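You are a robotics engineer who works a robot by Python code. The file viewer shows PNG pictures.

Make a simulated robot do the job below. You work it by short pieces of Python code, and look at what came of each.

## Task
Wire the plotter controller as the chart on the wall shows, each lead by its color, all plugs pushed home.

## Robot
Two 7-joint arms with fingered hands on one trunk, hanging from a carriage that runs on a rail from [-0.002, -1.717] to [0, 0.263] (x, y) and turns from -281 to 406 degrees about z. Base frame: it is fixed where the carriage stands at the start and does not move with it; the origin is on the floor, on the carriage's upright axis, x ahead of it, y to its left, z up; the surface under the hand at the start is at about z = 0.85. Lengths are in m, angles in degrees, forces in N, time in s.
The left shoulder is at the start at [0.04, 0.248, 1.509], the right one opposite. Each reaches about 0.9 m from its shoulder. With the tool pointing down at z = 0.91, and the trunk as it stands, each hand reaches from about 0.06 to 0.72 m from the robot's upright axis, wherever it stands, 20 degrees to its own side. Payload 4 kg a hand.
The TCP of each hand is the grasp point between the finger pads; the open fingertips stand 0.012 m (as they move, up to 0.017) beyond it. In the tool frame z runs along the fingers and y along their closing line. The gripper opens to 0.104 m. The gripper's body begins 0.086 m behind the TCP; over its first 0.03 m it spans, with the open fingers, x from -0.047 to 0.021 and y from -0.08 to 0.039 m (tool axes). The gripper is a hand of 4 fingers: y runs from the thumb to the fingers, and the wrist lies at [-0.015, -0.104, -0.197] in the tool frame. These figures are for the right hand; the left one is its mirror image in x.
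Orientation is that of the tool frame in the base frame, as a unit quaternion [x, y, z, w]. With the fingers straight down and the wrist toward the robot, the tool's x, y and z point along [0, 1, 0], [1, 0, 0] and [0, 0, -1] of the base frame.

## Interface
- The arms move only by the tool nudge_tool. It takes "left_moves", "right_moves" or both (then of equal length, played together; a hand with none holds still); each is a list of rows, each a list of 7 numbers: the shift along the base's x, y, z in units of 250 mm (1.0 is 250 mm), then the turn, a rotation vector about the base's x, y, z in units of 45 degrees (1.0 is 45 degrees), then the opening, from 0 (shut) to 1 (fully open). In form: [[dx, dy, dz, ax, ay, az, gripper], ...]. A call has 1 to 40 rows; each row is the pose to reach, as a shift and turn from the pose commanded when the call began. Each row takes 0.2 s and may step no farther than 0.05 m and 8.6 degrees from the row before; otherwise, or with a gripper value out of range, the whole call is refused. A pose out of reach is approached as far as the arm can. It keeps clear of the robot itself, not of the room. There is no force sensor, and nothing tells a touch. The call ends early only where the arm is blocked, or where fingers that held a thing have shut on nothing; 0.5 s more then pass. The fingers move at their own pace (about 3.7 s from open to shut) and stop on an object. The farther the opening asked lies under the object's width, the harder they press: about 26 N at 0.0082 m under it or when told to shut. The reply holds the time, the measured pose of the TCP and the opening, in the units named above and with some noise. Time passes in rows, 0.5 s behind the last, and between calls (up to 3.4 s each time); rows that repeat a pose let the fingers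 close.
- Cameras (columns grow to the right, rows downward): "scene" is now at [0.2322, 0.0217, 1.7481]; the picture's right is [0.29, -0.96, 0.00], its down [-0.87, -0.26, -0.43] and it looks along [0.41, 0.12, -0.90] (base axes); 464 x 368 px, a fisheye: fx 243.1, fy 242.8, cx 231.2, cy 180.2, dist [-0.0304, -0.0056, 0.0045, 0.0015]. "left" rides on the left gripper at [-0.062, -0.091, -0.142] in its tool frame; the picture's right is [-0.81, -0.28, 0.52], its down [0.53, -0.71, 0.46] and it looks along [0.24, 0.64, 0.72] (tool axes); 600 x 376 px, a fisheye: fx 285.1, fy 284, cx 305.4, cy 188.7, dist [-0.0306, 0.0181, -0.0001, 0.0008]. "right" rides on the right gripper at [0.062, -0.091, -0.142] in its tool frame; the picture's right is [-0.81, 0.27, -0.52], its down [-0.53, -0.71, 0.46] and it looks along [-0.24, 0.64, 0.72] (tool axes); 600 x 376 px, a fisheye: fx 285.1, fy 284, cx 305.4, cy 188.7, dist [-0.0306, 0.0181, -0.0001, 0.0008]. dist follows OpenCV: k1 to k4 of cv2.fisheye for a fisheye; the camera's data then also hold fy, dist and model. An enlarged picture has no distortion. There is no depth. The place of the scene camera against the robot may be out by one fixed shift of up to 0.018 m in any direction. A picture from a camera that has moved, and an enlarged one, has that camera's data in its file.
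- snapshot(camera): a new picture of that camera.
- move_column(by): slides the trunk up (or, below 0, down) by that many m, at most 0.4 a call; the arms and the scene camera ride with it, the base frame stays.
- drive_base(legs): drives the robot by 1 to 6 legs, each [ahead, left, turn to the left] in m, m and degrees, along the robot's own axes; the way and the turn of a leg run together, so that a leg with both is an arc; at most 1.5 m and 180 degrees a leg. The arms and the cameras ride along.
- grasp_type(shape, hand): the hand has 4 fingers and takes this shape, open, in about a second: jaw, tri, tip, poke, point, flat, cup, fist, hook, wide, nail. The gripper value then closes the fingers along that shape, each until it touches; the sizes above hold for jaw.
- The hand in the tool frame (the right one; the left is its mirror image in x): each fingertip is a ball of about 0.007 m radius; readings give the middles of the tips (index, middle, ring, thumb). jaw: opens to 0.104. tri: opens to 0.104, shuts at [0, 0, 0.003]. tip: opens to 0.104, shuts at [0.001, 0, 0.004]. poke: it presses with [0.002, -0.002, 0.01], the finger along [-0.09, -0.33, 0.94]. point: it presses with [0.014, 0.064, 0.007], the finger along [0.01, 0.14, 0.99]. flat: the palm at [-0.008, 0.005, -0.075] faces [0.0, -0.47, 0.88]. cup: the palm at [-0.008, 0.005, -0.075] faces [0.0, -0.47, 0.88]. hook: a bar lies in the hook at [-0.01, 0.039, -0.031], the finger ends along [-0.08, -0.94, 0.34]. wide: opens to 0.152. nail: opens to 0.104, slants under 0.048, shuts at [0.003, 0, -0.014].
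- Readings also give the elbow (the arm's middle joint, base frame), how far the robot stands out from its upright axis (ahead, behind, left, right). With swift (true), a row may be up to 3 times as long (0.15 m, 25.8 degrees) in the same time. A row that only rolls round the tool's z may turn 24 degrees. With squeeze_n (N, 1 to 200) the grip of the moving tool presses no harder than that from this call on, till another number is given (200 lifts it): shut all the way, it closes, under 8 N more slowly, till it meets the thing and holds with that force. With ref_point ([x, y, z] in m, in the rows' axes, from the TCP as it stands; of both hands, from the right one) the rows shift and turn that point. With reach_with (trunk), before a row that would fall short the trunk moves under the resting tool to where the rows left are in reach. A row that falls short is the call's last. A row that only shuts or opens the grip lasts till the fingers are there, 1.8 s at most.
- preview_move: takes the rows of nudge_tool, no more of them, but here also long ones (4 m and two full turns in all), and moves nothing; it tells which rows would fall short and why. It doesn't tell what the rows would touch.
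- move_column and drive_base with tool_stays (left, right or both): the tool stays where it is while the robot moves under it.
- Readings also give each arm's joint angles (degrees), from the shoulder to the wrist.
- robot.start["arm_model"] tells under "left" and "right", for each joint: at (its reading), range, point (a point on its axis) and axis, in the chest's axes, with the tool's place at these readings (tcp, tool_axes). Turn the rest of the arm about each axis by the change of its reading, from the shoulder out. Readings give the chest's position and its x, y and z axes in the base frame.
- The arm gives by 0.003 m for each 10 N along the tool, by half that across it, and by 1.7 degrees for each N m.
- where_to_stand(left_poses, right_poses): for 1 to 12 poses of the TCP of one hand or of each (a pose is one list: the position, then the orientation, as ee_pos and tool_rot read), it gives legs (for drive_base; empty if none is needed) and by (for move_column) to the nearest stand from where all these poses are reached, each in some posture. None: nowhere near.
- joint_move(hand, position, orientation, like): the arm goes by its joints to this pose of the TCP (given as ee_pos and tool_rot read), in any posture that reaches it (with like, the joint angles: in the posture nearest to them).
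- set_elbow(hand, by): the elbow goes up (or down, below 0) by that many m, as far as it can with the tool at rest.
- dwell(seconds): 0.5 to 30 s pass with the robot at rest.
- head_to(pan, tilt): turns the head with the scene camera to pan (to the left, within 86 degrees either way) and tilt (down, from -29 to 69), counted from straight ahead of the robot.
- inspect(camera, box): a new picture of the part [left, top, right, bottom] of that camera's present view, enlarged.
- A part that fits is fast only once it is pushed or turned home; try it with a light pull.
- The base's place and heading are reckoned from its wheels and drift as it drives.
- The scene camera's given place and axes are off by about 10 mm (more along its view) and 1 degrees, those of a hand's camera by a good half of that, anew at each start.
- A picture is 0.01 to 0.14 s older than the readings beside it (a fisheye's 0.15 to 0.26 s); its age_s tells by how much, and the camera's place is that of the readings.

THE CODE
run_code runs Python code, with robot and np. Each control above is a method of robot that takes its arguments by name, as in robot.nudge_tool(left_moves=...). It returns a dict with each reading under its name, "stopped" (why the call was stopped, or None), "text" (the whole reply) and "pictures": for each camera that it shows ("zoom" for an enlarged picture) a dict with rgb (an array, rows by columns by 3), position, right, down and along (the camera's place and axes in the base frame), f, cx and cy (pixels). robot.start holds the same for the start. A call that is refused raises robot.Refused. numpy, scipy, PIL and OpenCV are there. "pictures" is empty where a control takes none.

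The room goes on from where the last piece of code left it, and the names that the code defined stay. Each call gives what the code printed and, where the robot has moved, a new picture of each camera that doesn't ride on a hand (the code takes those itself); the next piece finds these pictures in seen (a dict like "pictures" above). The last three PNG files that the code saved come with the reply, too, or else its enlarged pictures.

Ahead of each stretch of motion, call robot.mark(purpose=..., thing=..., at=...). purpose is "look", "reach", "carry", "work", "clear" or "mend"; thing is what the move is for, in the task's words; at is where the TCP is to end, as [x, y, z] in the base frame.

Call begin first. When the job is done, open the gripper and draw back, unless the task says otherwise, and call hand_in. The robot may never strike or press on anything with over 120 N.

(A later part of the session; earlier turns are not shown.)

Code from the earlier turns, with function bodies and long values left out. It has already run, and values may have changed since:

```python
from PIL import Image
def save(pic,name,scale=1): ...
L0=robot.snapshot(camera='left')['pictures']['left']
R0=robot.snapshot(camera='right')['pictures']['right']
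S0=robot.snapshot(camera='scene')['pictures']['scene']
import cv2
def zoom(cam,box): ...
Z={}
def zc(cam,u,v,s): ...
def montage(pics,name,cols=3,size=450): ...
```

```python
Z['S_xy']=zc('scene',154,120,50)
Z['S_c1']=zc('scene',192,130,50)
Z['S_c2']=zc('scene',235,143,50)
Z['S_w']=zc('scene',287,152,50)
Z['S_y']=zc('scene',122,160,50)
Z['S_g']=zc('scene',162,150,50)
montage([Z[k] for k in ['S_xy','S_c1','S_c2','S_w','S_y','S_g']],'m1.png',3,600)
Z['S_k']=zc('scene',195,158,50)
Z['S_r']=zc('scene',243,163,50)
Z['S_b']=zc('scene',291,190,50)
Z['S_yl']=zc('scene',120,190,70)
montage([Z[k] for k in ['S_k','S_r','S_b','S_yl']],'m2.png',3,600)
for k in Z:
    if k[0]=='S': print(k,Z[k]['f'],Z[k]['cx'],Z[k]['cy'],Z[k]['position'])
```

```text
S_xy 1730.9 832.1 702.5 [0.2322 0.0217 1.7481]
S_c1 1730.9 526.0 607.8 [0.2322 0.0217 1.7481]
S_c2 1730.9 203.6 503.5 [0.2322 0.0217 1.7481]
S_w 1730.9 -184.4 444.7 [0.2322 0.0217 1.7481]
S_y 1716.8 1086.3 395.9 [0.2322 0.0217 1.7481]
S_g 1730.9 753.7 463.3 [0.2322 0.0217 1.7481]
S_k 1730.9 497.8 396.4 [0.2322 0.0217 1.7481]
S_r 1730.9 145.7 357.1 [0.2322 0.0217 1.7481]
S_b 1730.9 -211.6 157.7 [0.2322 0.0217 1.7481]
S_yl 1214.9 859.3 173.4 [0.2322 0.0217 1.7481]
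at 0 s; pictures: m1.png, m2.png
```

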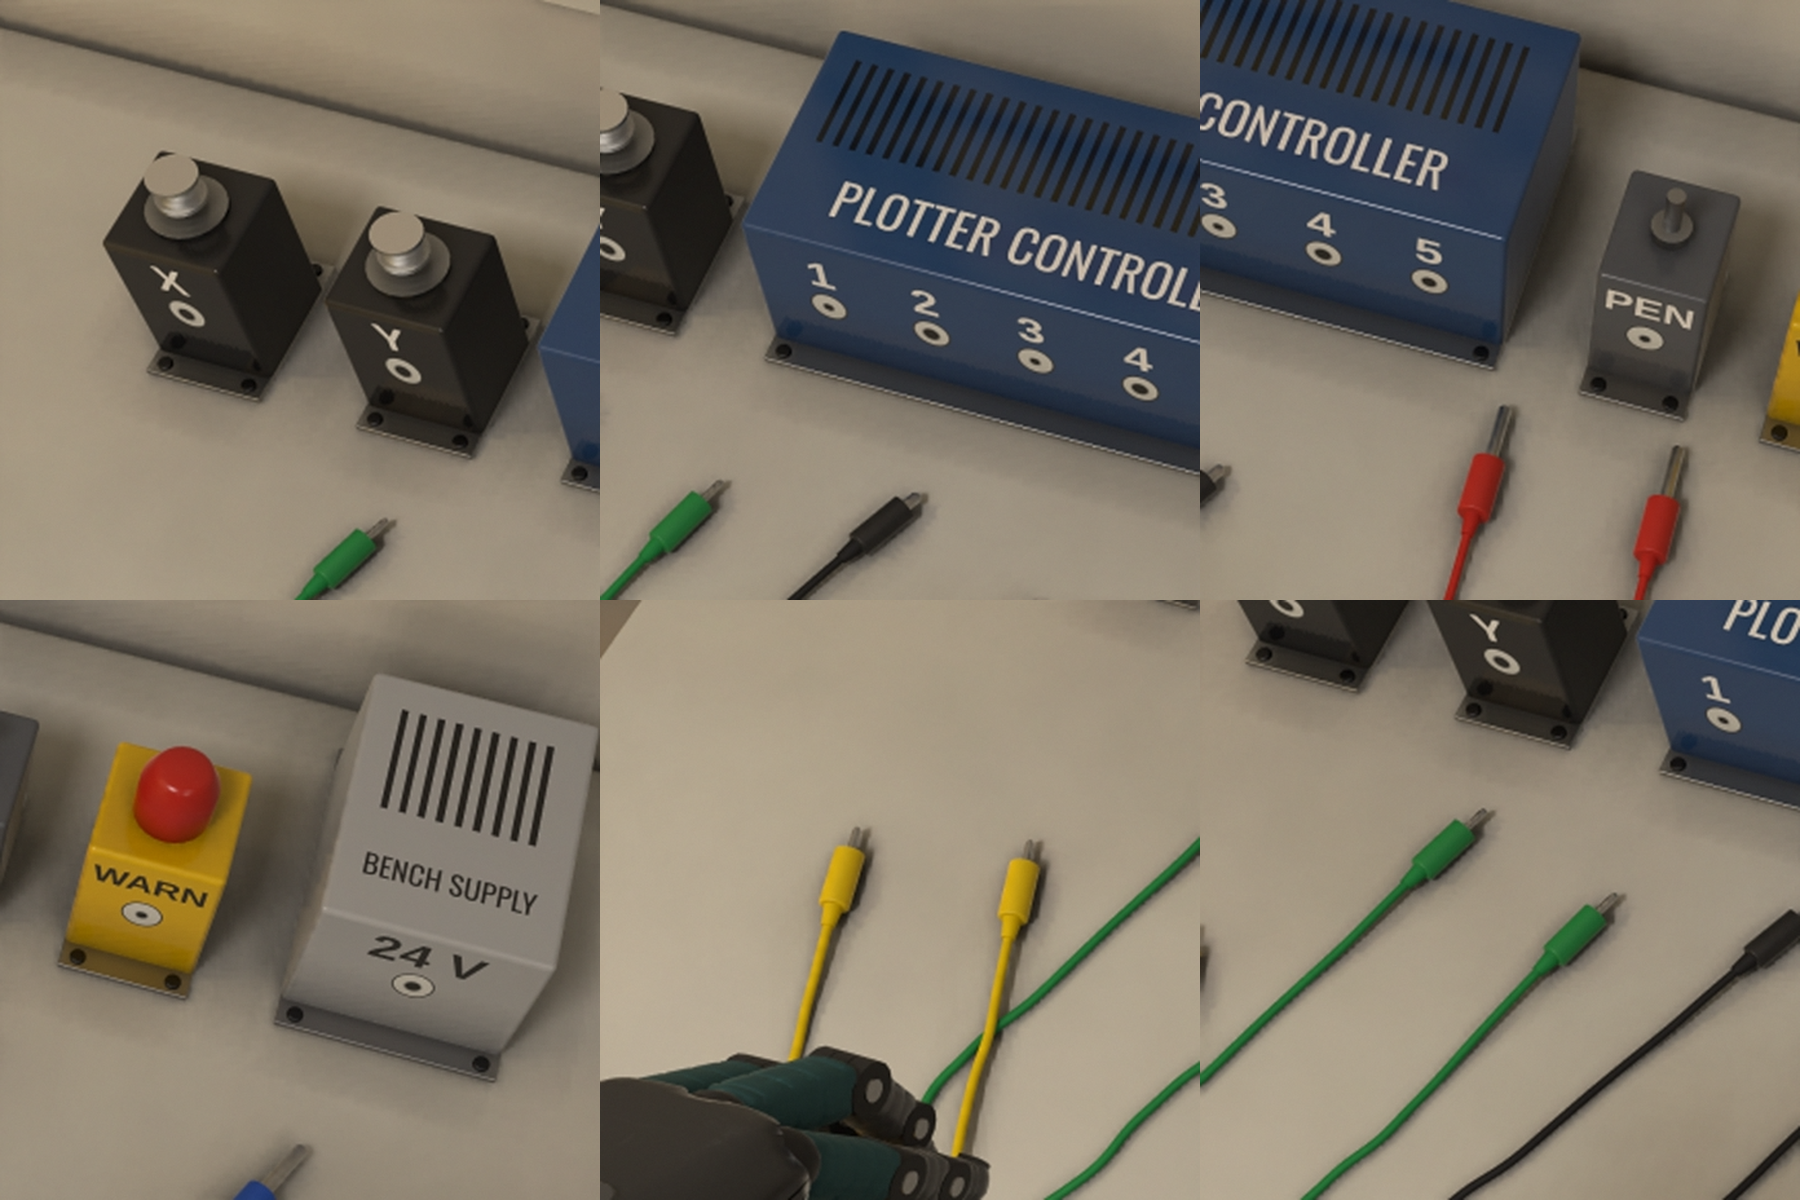

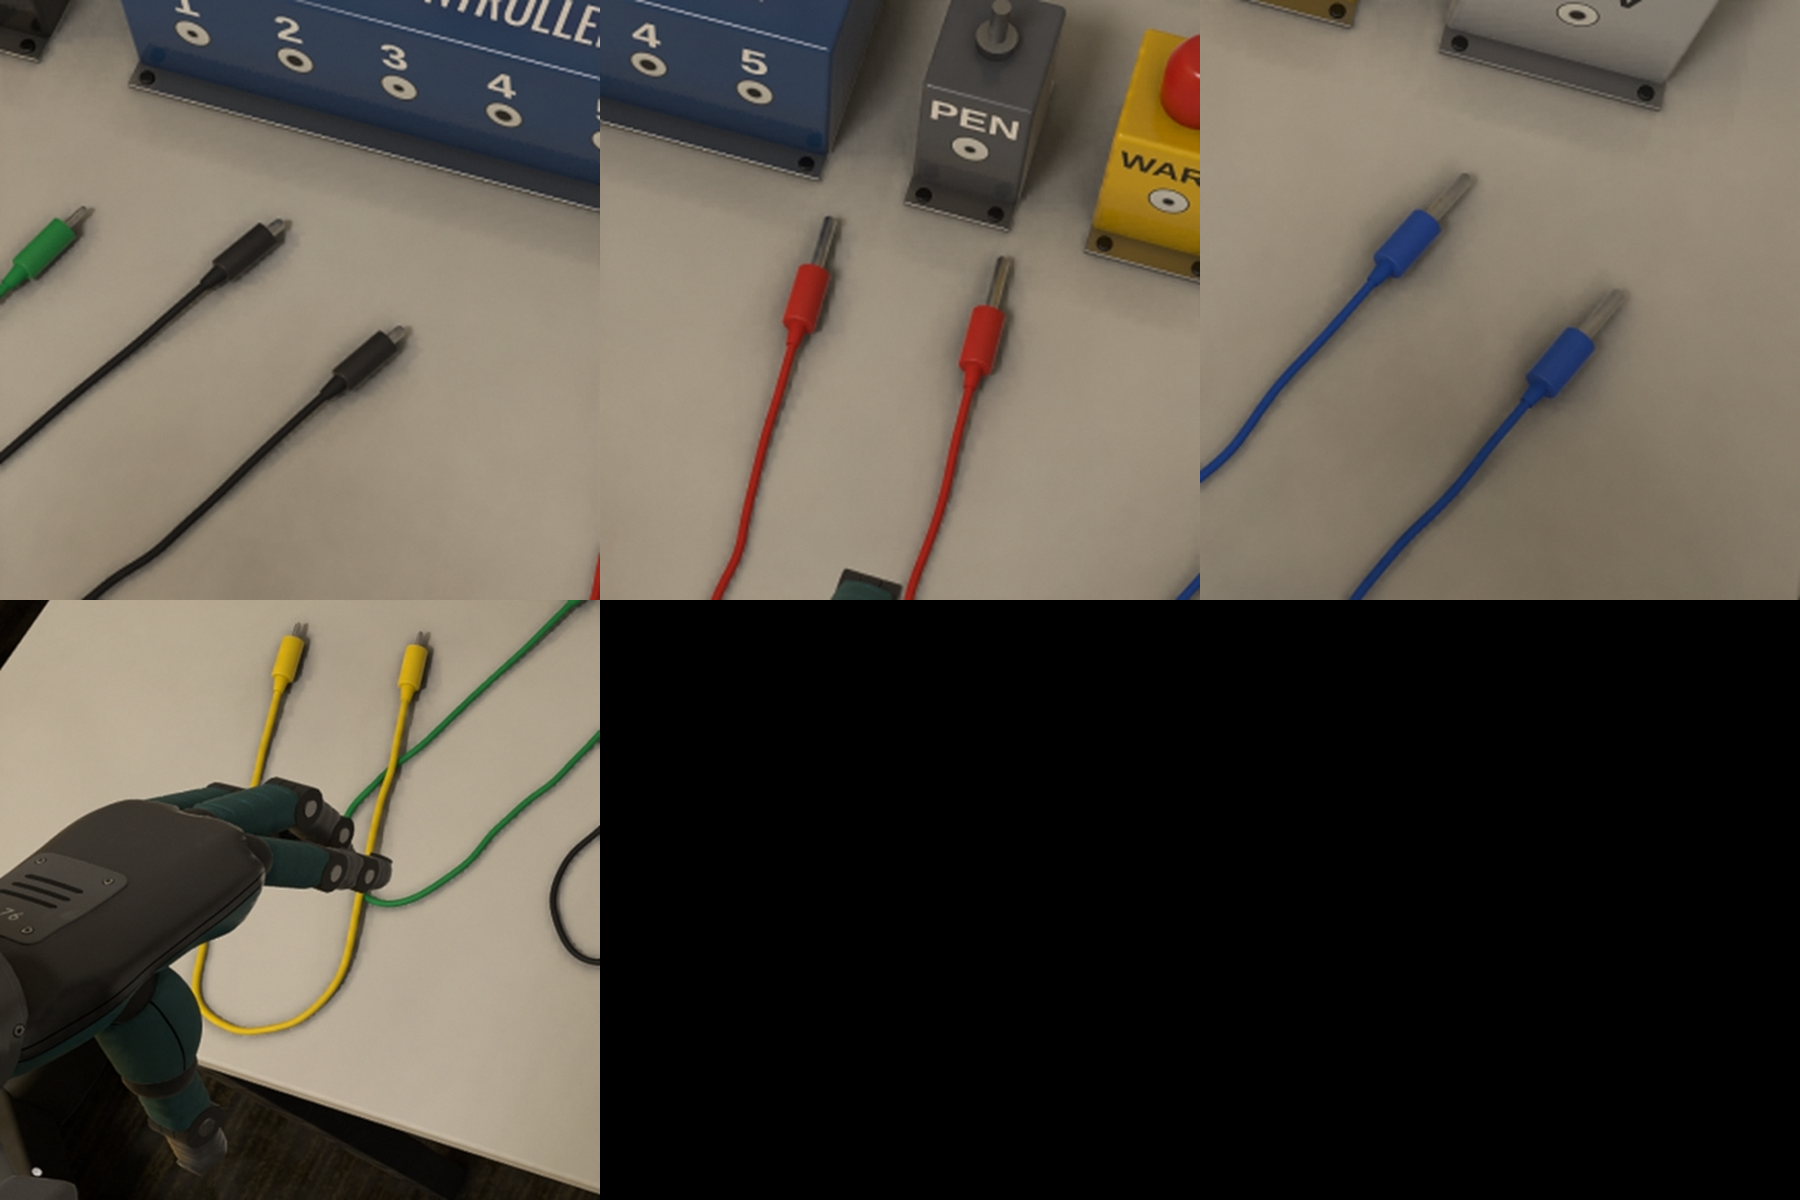

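```python
from scipy.spatial.transform import Rotation as Rot
from scipy.optimize import least_squares
np.set_printoptions(precision=4,suppress=True,linewidth=160)
def camR(p):
    M=np.array([p['right'],p['down'],p['along']],float).T
    U,_,V=np.linalg.svd(M); return U@V
def dirc(p,u,v):
    x=(u-p['cx'])/p['f']; y=(v-p['cy'])/p.get('fy',p['f'])
    if p.get('model')=='fisheye':
        rd=np.hypot(x,y); th=rd; k=p['dist']
        for _ in range(20): th=rd/(1+k[0]*th**2+k[1]*th**4+k[2]*th**6+k[3]*th**8)
        return np.array([np.sin(th)*x/rd,np.sin(th)*y/rd,np.cos(th)])
    d=np.array([x,y,1.]); return d/np.linalg.norm(d)
def projc(p,c):
    c=np.asarray(c,float)
    if p.get('model')=='fisheye':
        r=np.hypot(c[...,0],c[...,1]); th=np.arctan2(r,c[...,2]); k=p['dist']
        rd=th*(1+k[0]*th**2+k[1]*th**4+k[2]*th**6+k[3]*th**8)
        return np.stack([p['cx']+p['f']*rd*c[...,0]/r,p['cy']+p['fy']*rd*c[...,1]/r],-1)
    return np.stack([p['cx']+p['f']*c[...,0]/c[...,2],p['cy']+p['f']*c[...,1]/c[...,2]],-1)
def tri(rays):
    A=np.zeros((3,3));b=np.zeros(3)
    for o,d in rays:
        M=np.eye(3)-np.outer(d,d);A+=M;b+=M@o
    P=np.linalg.solve(A,b)
    return P,[np.linalg.norm(np.cross(P-o,d)) for o,d in rays]
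def ray0(p,u,v): return np.array(p['position']),camR(p)@dirc(p,u,v)
def ring(p,u,v,rad=40,dbg=False):
    # centre of the dark hole inside a light ring near (u,v)
    g=cv2.GaussianBlur(p['rgb'].astype(np.float32).mean(2),(0,0),0.8)
    from scipy.ndimage import map_coordinates
    c=np.array([u,v],float)
    for it in range(3):
        pts=[];pts2=[]
        for a in np.linspace(0,2*np.pi,72,endpoint=False):
            r=np.arange(0,rad,0.25)
            s=map_coordinates(g,[c[1]+r*np.sin(a),c[0]+r*np.cos(a)],order=1,mode='nearest')
            lo=s[:4].min()
            # first bright plateau
            hi=s[:int(len(s)*0.7)].max()
            th=(lo+hi)/2
            i=np.argmax(s>th)
            if i==0: continue
            rr=r[i-1]+0.25*(th-s[i-1])/(s[i]-s[i-1])
            pts.append([c[0]+rr*np.cos(a),c[1]+rr*np.sin(a)])
        if len(pts)<30: return None
        e=cv2.fitEllipse(np.array(pts,np.float32))
        c=np.array(e[0])
    return c,e[1]
s=464/600
obs0={'1':[('R_a',227/1.5,319/1.5),('L_a',216/1.5,626/1.5),('S_c1',229*s,306*s)],
'2':[('R_a',365/1.5,420/1.5),('L_a',334/1.5,541/1.5),('S_c1',332*s,333*s)],
'3':[('R_a',497/1.5,518/1.5),('L_a',458/1.5,453/1.5),('S_c1',435*s,361*s)],
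'4':[('R_a',622/1.5,610/1.5),('L_a',586/1.5,361/1.5),('S_c2',123*s,253*s)],
'5':[('R_a',743/1.5,699/1.5),('L_a',719/1.5,266/1.5),('S_c2',229*s,281*s)],
'X':[('R_xy',124,89),('S_xy',187*s,314*s)],
'Y':[('R_xy',431,316),('S_xy',403*s,371*s)],
'PEN':[('R_r',500,100),('L_r',151,95),('S_c2',445*s,338*s)],
'WARN':[('R_b',791/1.5,465/1.5),('L_24',100,460),('S_w',142*s,314*s)],
'24':[('L_24',414,236),('S_w',413*s,386*s)]}
OB=[]
for n,l in obs0.items():
    rays=[]
    for k,u,v in l:
        c,ax=ring(Z[k],u,v,rad=14 if k[0]=='S' else 20)
        rays.append(ray0(Z[k],*c)); OB.append((n,k,c))
        print('   ',k,np.round(c-[u,v],1),np.round(ax,1))
    print(n,*tri(rays))
```

```text
R_a [-0.9 -0.4] [ 7.1 12.5]
    L_a [-0.7 -0. ] [7.1 9. ]
    S_c1 [-0.5  0.5] [4.1 8.2]
1 [0.8059 0.4124 0.8787] [np.float64(0.003770919194525155), np.float64(0.006847727702492781), np.float64(0.007548694678694721)]
    R_a [-0.9  0.1] [11.5 18.7]
    L_a [-0.1  0.1] [12.1 15.2]
    S_c1 [-0.9  0.4] [ 6.6 13.5]
2 [0.8041 0.3592 0.8796] [np.float64(0.0040536055698049914), np.float64(0.006941159329831396), np.float64(0.007923992680938729)]
    R_a [-1.  -0.4] [ 7.1 10.9]
    L_a [-0.5  0. ] [7.5 9.8]
    S_c1 [-0.4 -0. ] [4.3 7.8]
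3 [0.8021 0.3064 0.8807] [np.float64(0.004374532645568805), np.float64(0.006985144021323337), np.float64(0.008246635689645763)]
    R_a [-0.4  0.1] [11.4 16.4]
    L_a [-0.4  0.4] [12.4 16.6]
    S_c2 [-0.4  0.5] [ 6.9 13.2]
4 [0.8001 0.2539 0.8817] [np.float64(0.004657967638832474), np.float64(0.0070379507725202494), np.float64(0.008480368709964733)]
    R_a [-0.7  0.1] [ 9.9 13.6]
    L_a [-0.3  0.3] [10.9 15.5]
    S_c2 [-0.4  0.4] [ 6.2 11.5]
5 [0.7982 0.2017 0.8827] [np.float64(0.004953084918181005), np.float64(0.00707354037800101), np.float64(0.00867413123373844)]
    R_xy [-0.9  0. ] [14.6 29.6]
    S_xy [-0.7 -0.2] [ 5.7 13.8]
X [0.8151 0.6522 0.8762] [np.float64(0.0030632135601097827), np.float64(0.003063213560109795)]
    R_xy [-1.1 -0.7] [14.6 27.2]
    S_xy [-0.4 -0.2] [ 6.1 13.6]
Y [0.8132 0.5342 0.8766] [np.float64(0.003947523238904702), np.float64(0.0039475232389047064)]
    R_r [-0.9  0.8] [14.6 19. ]
    L_r [0.8 0. ] [13.3 20.6]
    S_c2 [-0.6  0.3] [4.6 8.2]
PEN [0.7946 0.0981 0.8844] [np.float64(0.005378782528986062), np.float64(0.007325701564486763), np.float64(0.008919634795978619)]
    R_b [-0.2  0.1] [ 8.2 10.5]
    L_24 [ 0.1 -0.4] [ 9.2 16. ]
    S_w [-0.8  0.3] [4.6 8.3]
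WARN [0.7918 0.0058 0.8856] [np.float64(0.0056426924673357295), np.float64(0.007494797624459444), np.float64(0.008960761168477346)]
    L_24 [ 0.2 -0.6] [13.2 25.4]
    S_w [-0.7 -0.2] [ 6.6 12.5]
24 [ 0.7909 -0.1148  0.8828] [np.float64(0.007656756965102684), np.float64(0.007656756965102889)]
at 0 s; pictures: none, as the robot has not moved
```

```python
man={'cFL':[('R_a',94/1.5,361/1.5),('L_a',203/1.5,765/1.5),('S_c1',166*s,357*s)],
'cFR':[('R_a',769/1.5,842/1.5),('L_a',864/1.5,307/1.5),('S_c2',295*s,366*s)],
'tFL':[('R_a',148/1.5,115/1.5),('L_a',67/1.5,598/1.5),('S_c1',145*s,226*s)],
'tFR':[('R_a',876/1.5,668/1.5),('L_a',767/1.5,84/1.5),('S_c2',304*s,239*s)],
'pFL':[('R_r',341,164),('L_r',127,278),('S_c2',380*s,390*s)],
'pFR':[('R_r',491,267),('L_r',284,170),('S_c2',485*s,417*s)],
# plug body centres
'gA':[('R_g',250,244),('S_g',243*s,250*s)],
'gB':[('R_g',422,426),('L_g',307,305),('S_g',375*s,335*s)],
'kA':[('R_k',229,198),('L_k',153,352),('S_k',242*s,253*s)],
'kB':[('R_k',415,460),('L_k',434,282),('S_k',363*s,361*s)],
'rA':[('R_r',166,226),('L_r',151,428),('S_r',206*s,298*s)],
'rB':[('R_r',438,404),('L_r',424,235),('S_r',382*s,341*s)],
'bA':[('R_bl',298,307),('L_bl',134,390),('S_b',207*s,243*s)],
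'bB':[('L_bl',400,292),('S_b',360*s,363*s)],
'yA':[('R_y',192,471),('S_y',242*s,278*s)],
'yB':[('R_y',311,528),('L_y',311,296),('S_y',418*s,292*s)],
}
OM=[(n,k,np.array([u-.5,v-.5])) for n,l in man.items() for k,u,v in l]
names=list(obs0)+list(man)
P0={n:tri([ray0(Z[k],*c) for m,k,c in OB+OM if m==n])[0] for n in names}
def unpack(x):
    E={c:x[6*i:6*i+6] for i,c in enumerate('LRS')}
    P={n:x[18+3*i:21+3*i] for i,n in enumerate(names)}
    return E,P
def res(x):
    E,P=unpack(x); r=[]
    for lst,sg in((OB,0.4),(OM,1.5)):
        for n,k,c in lst:
            p=Z[k];e=E[k[0]]
            R=camR(p); o=p['position']+R@e[:3]; R=R@Rot.from_rotvec(e[3:]).as_matrix()
            r+=list((projc(p,R.T@(P[n]-o))-c)/sg)
    for c in 'LR': r+=list(E[c][:3]/0.004)+list(E[c][3:]/0.007)
    r+=list(E['S'][:3]/0.012)+list(E['S'][3:]/0.014)
    zs=np.array([P[n][2] for n in '12345']); r+=list((zs-zs.mean())/0.0001)
    zs=np.array([P[n][2] for n in ['cFL','cFR','pFL','pFR']]); r+=list((zs-zs.mean())/0.0003)
    zs=np.array([P[n][2] for n in names if n[-1] in 'AB']); r+=list((zs-zs.mean())/0.0007)
    return np.array(r)
x0=np.concatenate([np.zeros(18)]+[P0[n] for n in names])
sol=least_squares(res,x0,x_scale=0.001)
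E,P=unpack(sol.x);print(sol.cost,len(sol.fun))
C=np.linalg.inv(sol.jac.T@sol.jac); sd=np.sqrt(np.diag(C))
for c in E: print(c,E[c][:3],np.degrees(E[c][3:]))
for i,n in enumerate(names): print(n,P[n],sd[18+3*i:21+3*i])
```

```text
10.859078220095949 181
L [-0.0008 -0.0018  0.    ] [ 0.2128  0.1967 -0.3122]
R [-0.0016  0.0007  0.0001] [-0.2252  0.0055 -0.1983]
S [ 0.0038  0.0064 -0.0028] [-0.261   0.3626 -0.1711]
1 [0.7937 0.4032 0.8849] [0.0109 0.0055 0.009 ]
2 [0.7933 0.3515 0.8849] [0.0109 0.0048 0.009 ]
3 [0.7928 0.2997 0.8849] [0.0108 0.0043 0.009 ]
4 [0.7924 0.2481 0.8849] [0.0108 0.004  0.009 ]
5 [0.792  0.1964 0.8849] [0.0108 0.0039 0.009 ]
X [0.7953 0.6309 0.8853] [0.0112 0.0093 0.009 ]
Y [0.7945 0.5169 0.8852] [0.011  0.0073 0.009 ]
PEN [0.7912 0.0932 0.8847] [0.0108 0.0045 0.009 ]
WARN [0.7906 0.0004 0.8844] [0.0108 0.0056 0.009 ]
24 [ 0.7896 -0.1232  0.8844] [0.0109 0.0076 0.0091]
cFL [0.7832 0.4394 0.8446] [0.0108 0.0061 0.0097]
cFR [0.7815 0.1612 0.8446] [0.0107 0.004  0.0097]
tFL [0.7948 0.4366 0.9306] [0.011  0.006  0.0083]
tFR [0.7937 0.1615 0.9297] [0.0108 0.004  0.0082]
pFL [0.7794 0.1184 0.8446] [0.0106 0.0043 0.0097]
pFR [0.7797 0.0679 0.8446] [0.0107 0.0048 0.0097]
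gA [0.7057 0.5176 0.8514] [0.0095 0.0072 0.0095]
gB [0.6798 0.4385 0.8517] [0.0089 0.0059 0.0095]
kA [0.7053 0.3487 0.8515] [0.0093 0.0046 0.0095]
kB [0.6671 0.2755 0.8514] [0.0085 0.0038 0.0094]
rA [0.7126 0.1474 0.8514] [0.0094 0.0039 0.0095]
rB [0.7149 0.0648 0.8515] [0.0094 0.0046 0.0095]
bA [ 0.6745 -0.0762  0.8514] [0.0088 0.0066 0.0095]
bB [ 0.6383 -0.1503  0.8514] [0.0082 0.0079 0.0094]
yA [0.5886 0.6863 0.8515] [0.0076 0.0102 0.0095]
yB [0.6054 0.6042 0.8513] [0.0077 0.0087 0.0095]
at 0 s; pictures: none, as the robot has not moved
```

```python
E0=E;PP=dict(P)
def cam0(p,c):
    e=E0[c];R=camR(p); return p['position']+R@e[:3],R@Rot.from_rotvec(e[3:]).as_matrix()
def onz(o,R,p,u,v,z):
    d=R@dirc(p,u,v); return o+d*(z-o[2])/d[2]
def ortho(p,o,R,z,x0,x1,y0,y1,res):
    xs=np.arange(x1,x0,-res); ys=np.arange(y1,y0,-res)
    X,Y=np.meshgrid(xs,ys,indexing='ij'); W=np.stack([X,Y,np.full_like(X,z)],-1)
    uv=projc(p,(W-o)@R).astype(np.float32)
    return cv2.remap(p['rgb'],uv[...,0],uv[...,1],cv2.INTER_CUBIC)
Z['S_all']=zoom('scene',[70,60,335,325])
o,R=cam0(Z['S_all'],'S')
Image.fromarray(ortho(Z['S_all'],o,R,0.847,0.2,0.95,-0.4,0.95,0.001)).save('top.png')
oS,RS=cam0(S0,'S');oL,RL=cam0(L0,'L')
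print('post',tri([(oS,RS@dirc(S0,15,158)),(oL,RL@dirc(L0,100,372))]))
tiles=[]
for n,k in [('gB','L_g'),('kA','L_k'),('kB','R_k'),('rA','R_r'),('bA','R_bl'),('yB','L_y')]:
    o,R=cam0(Z[k],k[0]);c=PP[n]
    tiles.append(ortho(Z[k],o,R,c[2],c[0]-.05,c[0]+.05,c[1]-.05,c[1]+.05,0.0002))
montage(tiles,'m1.png',3,500)
r=robot.snapshot(camera='left'); print(r.keys(), r['text'])
```

```text
post (array([0.3822, 1.4007, 0.8964]), [np.float64(0.006865818987608114), np.float64(0.006865818987608176)])
dict_keys(['stopped', 'text', 'taken', 'pictures']) taken
at 0 s; pictures: top.png, m1.png
```

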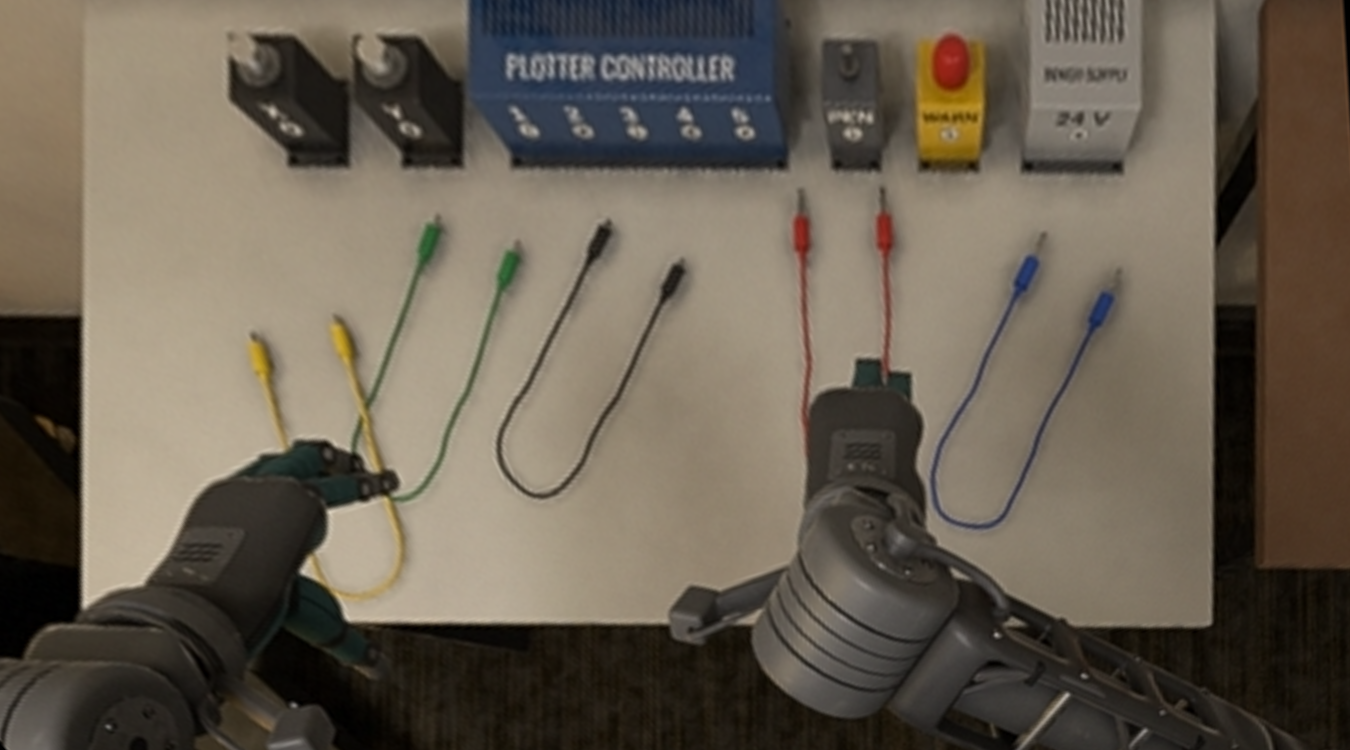

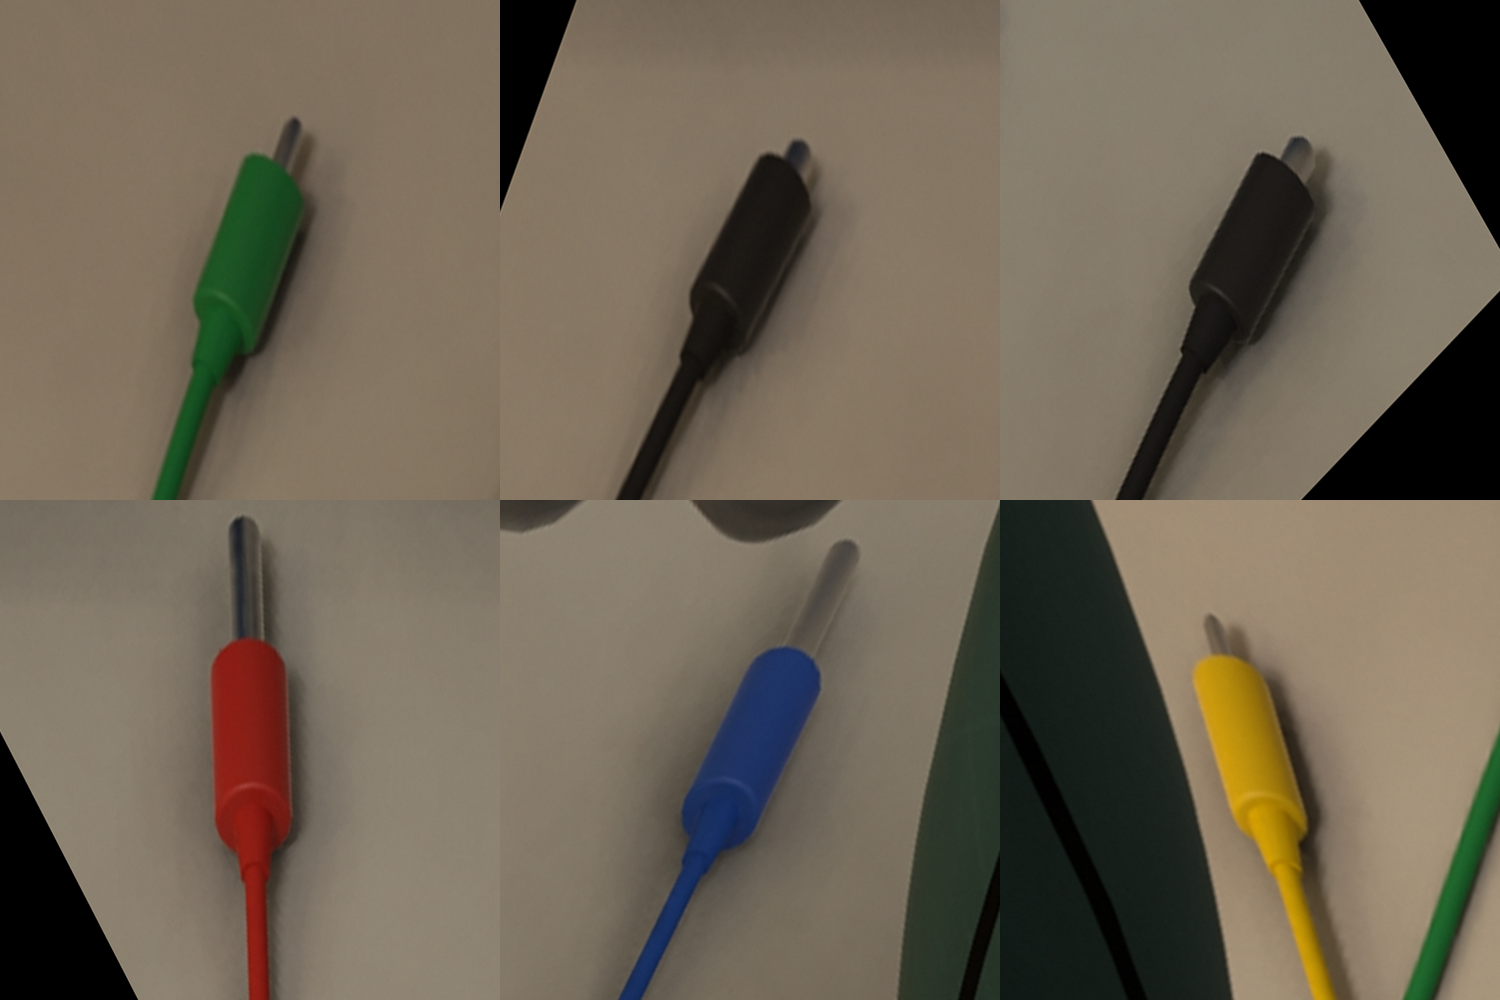

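```python
AM=robot.start['arm_model']
def fk(side,q):
    m=AM[side];T=np.eye(4);pts=[]
    for i in range(7):
        a=np.array(m['axis'][i]);a=a/np.linalg.norm(a);p=np.array(m['point'][i])
        pts.append(T[:3,:3]@p+T[:3,3])
        R=Rot.from_rotvec(a*np.radians(q[i]-m['at'][i])).as_matrix()
        J=np.eye(4);J[:3,:3]=R;J[:3,3]=p-R@p;T=T@J
    return T[:3,:3]@np.array(m['tcp'])+T[:3,3],T[:3,:3]@np.array(m['tool_axes']).T,pts
for e in (2,10,20,30,40,50):
    q=list(AM['left']['at']);q[3]=e;_,_,pts=fk('left',q);print(e,np.linalg.norm(pts[5]-pts[1]))
robot.mark(purpose='reach',thing='black lead',at=[0.667,0.2755,0.852])
r=robot.grasp_type(shape='tip',hand='right')
r=robot.grasp_type(shape='tip',hand='left')
print(r['text'])
L1=robot.snapshot(camera='left')['pictures']['left']
R1=robot.snapshot(camera='right')['pictures']['right']
save(R1,'R0.png',2)
print(L1['position'],R1['position'],L1['along'],R1['along'])
save(zc('scene',105,195,70),'m1.png',2)
```

```text
2 0.6768804766308043
10 0.6787006139212717
20 0.6763337650833533
30 0.668827849590021
40 0.656240274071906
50 0.6386673402885256
time_s: 1.8
left_ee_pos: [0.323, 0.3714, 1.1525]
left_tool_rot: [0.707, 0.707, -0.001, 0.0]
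left_grip_width: 0.0986
left_shape: tip
left_fingertips: [[-0.0003, 0.0572, 0.0011], [0.0091, -0.0026, -0.0431], [0.0243, -0.0073, -0.0512], [0.0004, -0.0589, 0.0025]]
left_joint angles: [-38.5, 21.8, 27.6, 142.7, 33.9, -72.0, 2.1]
left_elbow: [-0.1272, 0.3838, 1.2601]
right_ee_pos: [0.3828, 0.0687, 1.1268]
right_tool_rot: [0.707, 0.707, 0.001, 0.0]
right_grip_width: 0.0986
right_shape: tip
right_fingertips: [[-0.0003, 0.0586, 0.0018], [-0.0096, -0.0045, -0.0469], [-0.0242, -0.007, -0.0543], [0.0002, -0.0596, 0.0012]]
right_joint angles: [16.7, 5.1, -61.5, 112.7, -15.5, -98.0, 58.2]
right_elbow: [0.1502, -0.2482, 1.2012]
trunk travel left (down, up): [-0.631, 0.132]
robot x, y, heading: [0.0049, 0.0023, 0.2]
stands out: [0.45, 0.192, 0.457, 0.326]
chest position: [0.0005, 0.0007, 1.5088]
chest axes: [[1.0, 0.0, 0.0], [0.0, 1.0, 0.0], [0.0, 0.0, 1.0]]
head pan, tilt: [16.7, 64.6]
[0.2314 0.3114 1.2956] [0.2933 0.1315 1.2693] [ 0.6449  0.2451 -0.7239] [ 0.6449 -0.2433 -0.7245]
at 2 s; pictures: scene, R0.png, m1.png
```

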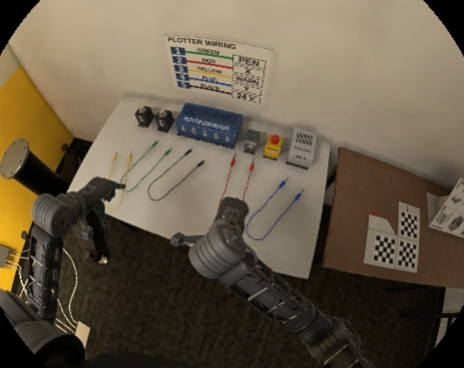

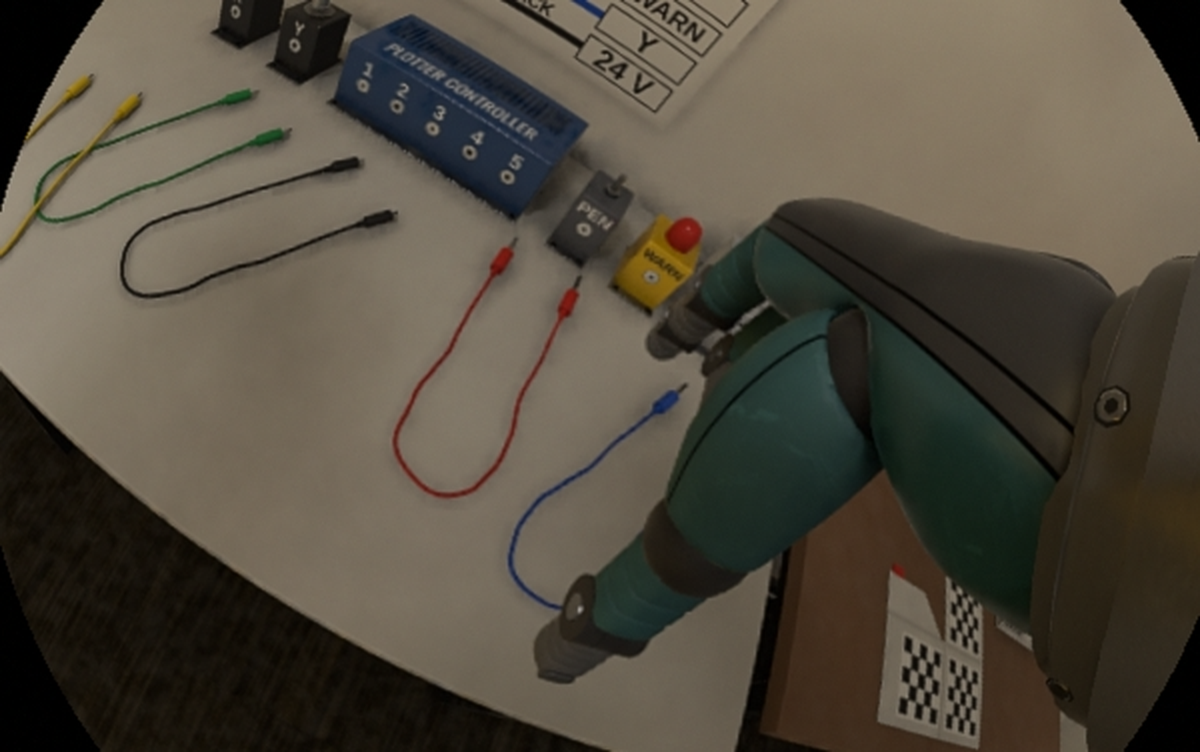

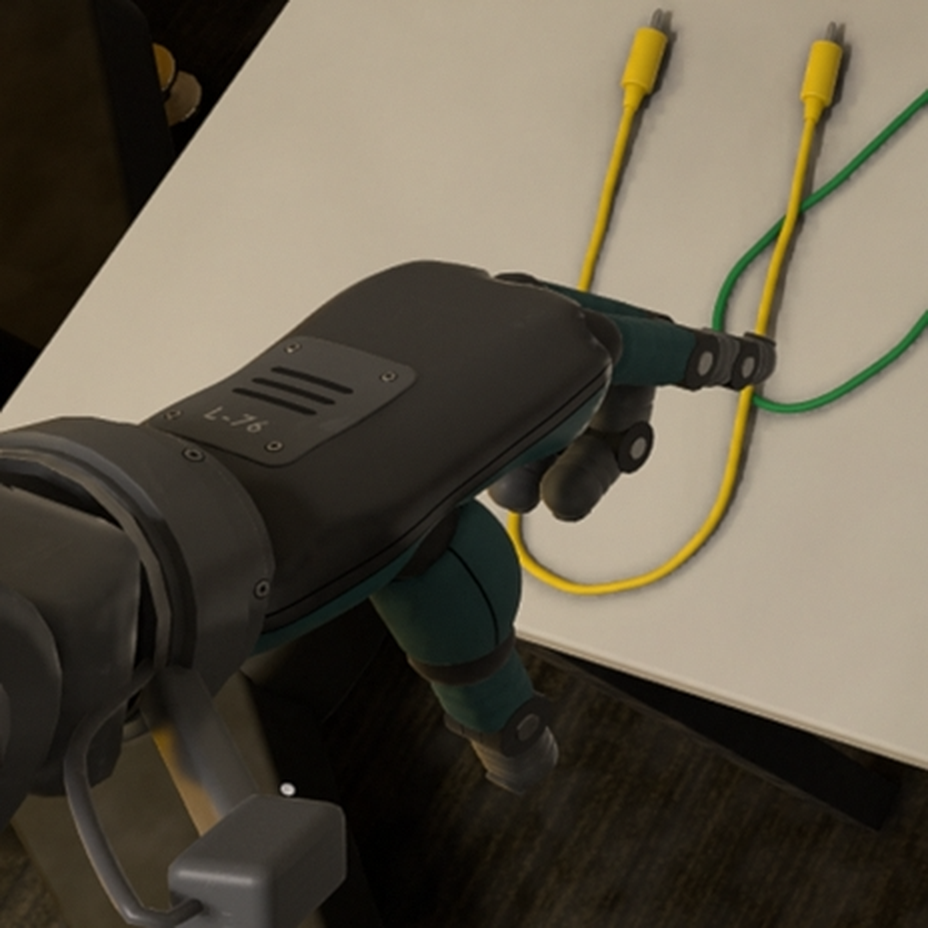

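```python
SIDES=('left','right')
def toolR(side,yaw,tilt=45,roll=0):
    a=np.radians(tilt); y=np.array([0,1. if side=='right' else -1.,0]); z=np.array([np.sin(a),0,-np.cos(a)])
    return Rot.from_euler('z',yaw,degrees=True)*Rot.from_euler('x',roll,degrees=True)*Rot.from_matrix(np.array([np.cross(y,z),y,z]).T)
ST={'r':r}
CMD={}
def meas(side):
    r=ST['r']; return np.array(r[side+'_ee_pos']),Rot.from_quat(r[side+'_tool_rot'])
def sync(side,g=None):
    p,R=meas(side); CMD[side]=[p,R,CMD[side][2] if g is None else g]
for sd_ in SIDES: sync(sd_,1.0)
from scipy.interpolate import PchipInterpolator
def path(side,wps):
    p0,R0_,g0=CMD[side]
    A=[np.r_[0,0,0,0,0,0,g0]]
    for p,R,g in wps: A.append(np.r_[np.array(p)-p0,np.degrees((R*R0_.inv()).as_rotvec()),g])
    return np.array(A)
def plan(vmax=0.035,wmax=7.0,nmin=1,**w):
    A={s_:path(s_,w[s_]) for s_ in w}
    seg=np.max([np.maximum(np.linalg.norm(np.diff(a[:,:3],axis=0),axis=1)/vmax,np.linalg.norm(np.diff(a[:,3:6],axis=0),axis=1)/wmax) for a in A.values()],axis=0)
    t=np.r_[0,np.cumsum(np.maximum(seg,1.0))]
    n=max(nmin,int(np.ceil(t[-1])))
    while True:
        u=np.arange(n+1)/n; e=0.5*u+0.5*(3*u**2-2*u**3)
        out={s_:PchipInterpolator(t,a,axis=0)(e*t[-1]) for s_,a in A.items()}
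        if all(np.linalg.norm(np.diff(o[:,:3],axis=0),axis=1).max()<=min(vmax*1.3,0.048) and np.linalg.norm(np.diff(o[:,3:6],axis=0),axis=1).max()<=min(8.4,wmax*1.3) for o in out.values()): break
        n+=1
    return {s_+'_moves':np.c_[o[1:,:3]/0.25,o[1:,3:6]/45,np.clip(o[1:,6],0,1)].tolist() for s_,o in out.items()}
def report():
    r=ST['r']
    print('t',r['time_s'],'stopped',r['stopped'],'chest',r['chest position'],'base',r['robot x, y, heading'])
    for s_ in SIDES:
        p,R=meas(s_)
        print(' ',s_,p,'err mm',np.round((p-CMD[s_][0])*1000,1),'deg',np.round(np.degrees((R*CMD[s_][1].inv()).as_rotvec()),2),'w',r[s_+'_grip_width'],r[s_+'_joint angles'])
def move(vmax=0.035,wmax=7.0,nmin=1,opts={},**w):
    rows=plan(vmax,wmax,nmin,**w)
    r=robot.nudge_tool(**rows,**opts); ST['r']=r
    for s_ in w: CMD[s_]=[np.array(w[s_][-1][0],float),w[s_][-1][1],w[s_][-1][2]]
    print('rows',len(list(rows.values())[0]));report()
    if r['stopped']: print(r['text'])
    return r
def preview(vmax=0.035,**w):
    print(robot.preview_move(**plan(vmax,**w))['text'])
off=np.array([0,0.16,-0.30])
preview(left=[(np.array([0.66,0.42,0.97])-off,toolR('left',-26),0.4),(np.array([0.70,0.35,0.853])-off,toolR('left',-26),0.4),(np.array([0.775,0.196,0.888])-off,toolR('left',0),0.4)],
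        right=[(np.array([0.63,0.22,0.97])-off,toolR('right',-27),0.4),(np.array([0.66,0.2,0.88])-off,toolR('right',-27),0.4),(np.array([0.775,-0.123,0.888])-off,toolR('right',0),0.4)])
```

```text
every row is in reach
left fingertips at the last pose, as now bent (base frame): [[0.776, -0.021, 1.188], [0.751, 0.04, 1.226], [0.756, 0.045, 1.243], [0.776, 0.096, 1.187]]
right fingertips at the last pose, as now bent (base frame): [[0.777, -0.225, 1.187], [0.748, -0.287, 1.228], [0.754, -0.29, 1.245], [0.776, -0.343, 1.187]]
at 2 s; pictures: scene
```

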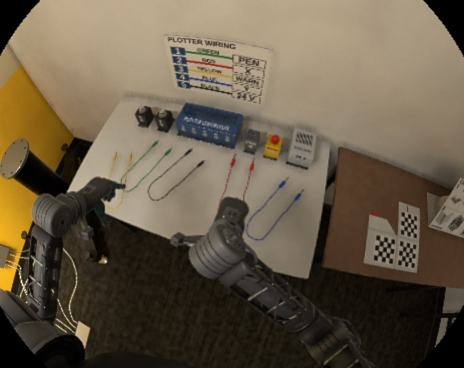

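```python
from scipy.ndimage import map_coordinates, gaussian_filter1d
CN={'L':'left','R':'right','S':'scene'}
SOCK=['X','Y','1','2','3','4','5','PEN','WARN','24']
LM={n:PP[n].copy() for n in SOCK}
EC={'L':E0['L'].copy(),'R':E0['R'].copy(),'S0':E0['S'].copy()}
BD={0:np.zeros(3)}; STATE={'base':0,'head':0}
VIEWS=[]
def vpose(v,e=None,n=None,b=None):
    e=EC[v['ek']] if e is None else e; n=v['n'] if n is None else n; b=BD[v['base']] if b is None else b
    o=v['o']+v['R']@e[:3]; R=v['R']@Rot.from_rotvec(e[3:]).as_matrix()
    N=Rot.from_rotvec(n[3:]).as_matrix(); o=v['piv']+N@(o-v['piv'])+n[:3]; R=N@R
    c,s_=np.cos(b[2]),np.sin(b[2]); B=np.array([[c,-s_,0],[s_,c,0],[0,0,1]])
    return B@o+[b[0],b[1],0],B@R
def newview(c):
    p=robot.snapshot(camera=CN[c])['pictures'][CN[c]]
    v=dict(c=c,ek=c if c!='S' else 'S%d'%STATE['head'],full=p,o=np.array(p['position']),R=camR(p),n=np.zeros(6),base=STATE['base'],obs={},t=ST['r']['time_s'],r=ST['r'])
    if v['ek'] not in EC: EC[v['ek']]=EC['S%d'%(STATE['head']-1)].copy()
    if v['base'] not in BD: BD[v['base']]=BD[max(BD)].copy()
    v['piv']=meas(CN[c])[0] if c!='S' else v['o']
    if c!='S': v['cmd']=list(CMD[CN[c]])
    return v
def zoom_at(v,P,size=None):
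    o,R=vpose(v); c=R.T@(np.array(P)-o)
    if c[2]/np.linalg.norm(c)<0.55: return None
    u,w=projc(v['full'],c); H,W=v['full']['rgb'].shape[:2]
    if not(4<u<W-4 and 4<w<H-4): return None
    size=size or 30
    box=[max(0,u-size/2),max(0,w-size/2),min(W,u+size/2),min(H,w+size/2)]
    try: return zoom(CN[v['c']],box)
    except robot.Refused as ex: print(ex); return None
def rectx(p,o,R,P,half=0.02,res=0.0001):
    t=np.arange(-half,half+res/2,res); Zz,Y=np.meshgrid(P[2]-t,P[1]-t,indexing='ij')
    W=np.stack([np.full_like(Y,P[0]),Y,Zz],-1); uv=projc(p,(W-o)@R).astype(np.float32)
    return cv2.remap(p['rgb'],uv[...,0],uv[...,1],cv2.INTER_CUBIC)
vL,vR,vS=newview('L'),newview('R'),newview('S')
tiles=[]
for v in (vL,vR,vS):
    for n in SOCK:
        z=zoom_at(v,LM[n])
        tiles.append(rectx(z,*vpose(v),LM[n]) if z else np.zeros((9,9,3),np.uint8))
montage(tiles,'m1.png',10,200)
```

```text
at 2 s; pictures: m1.png
```

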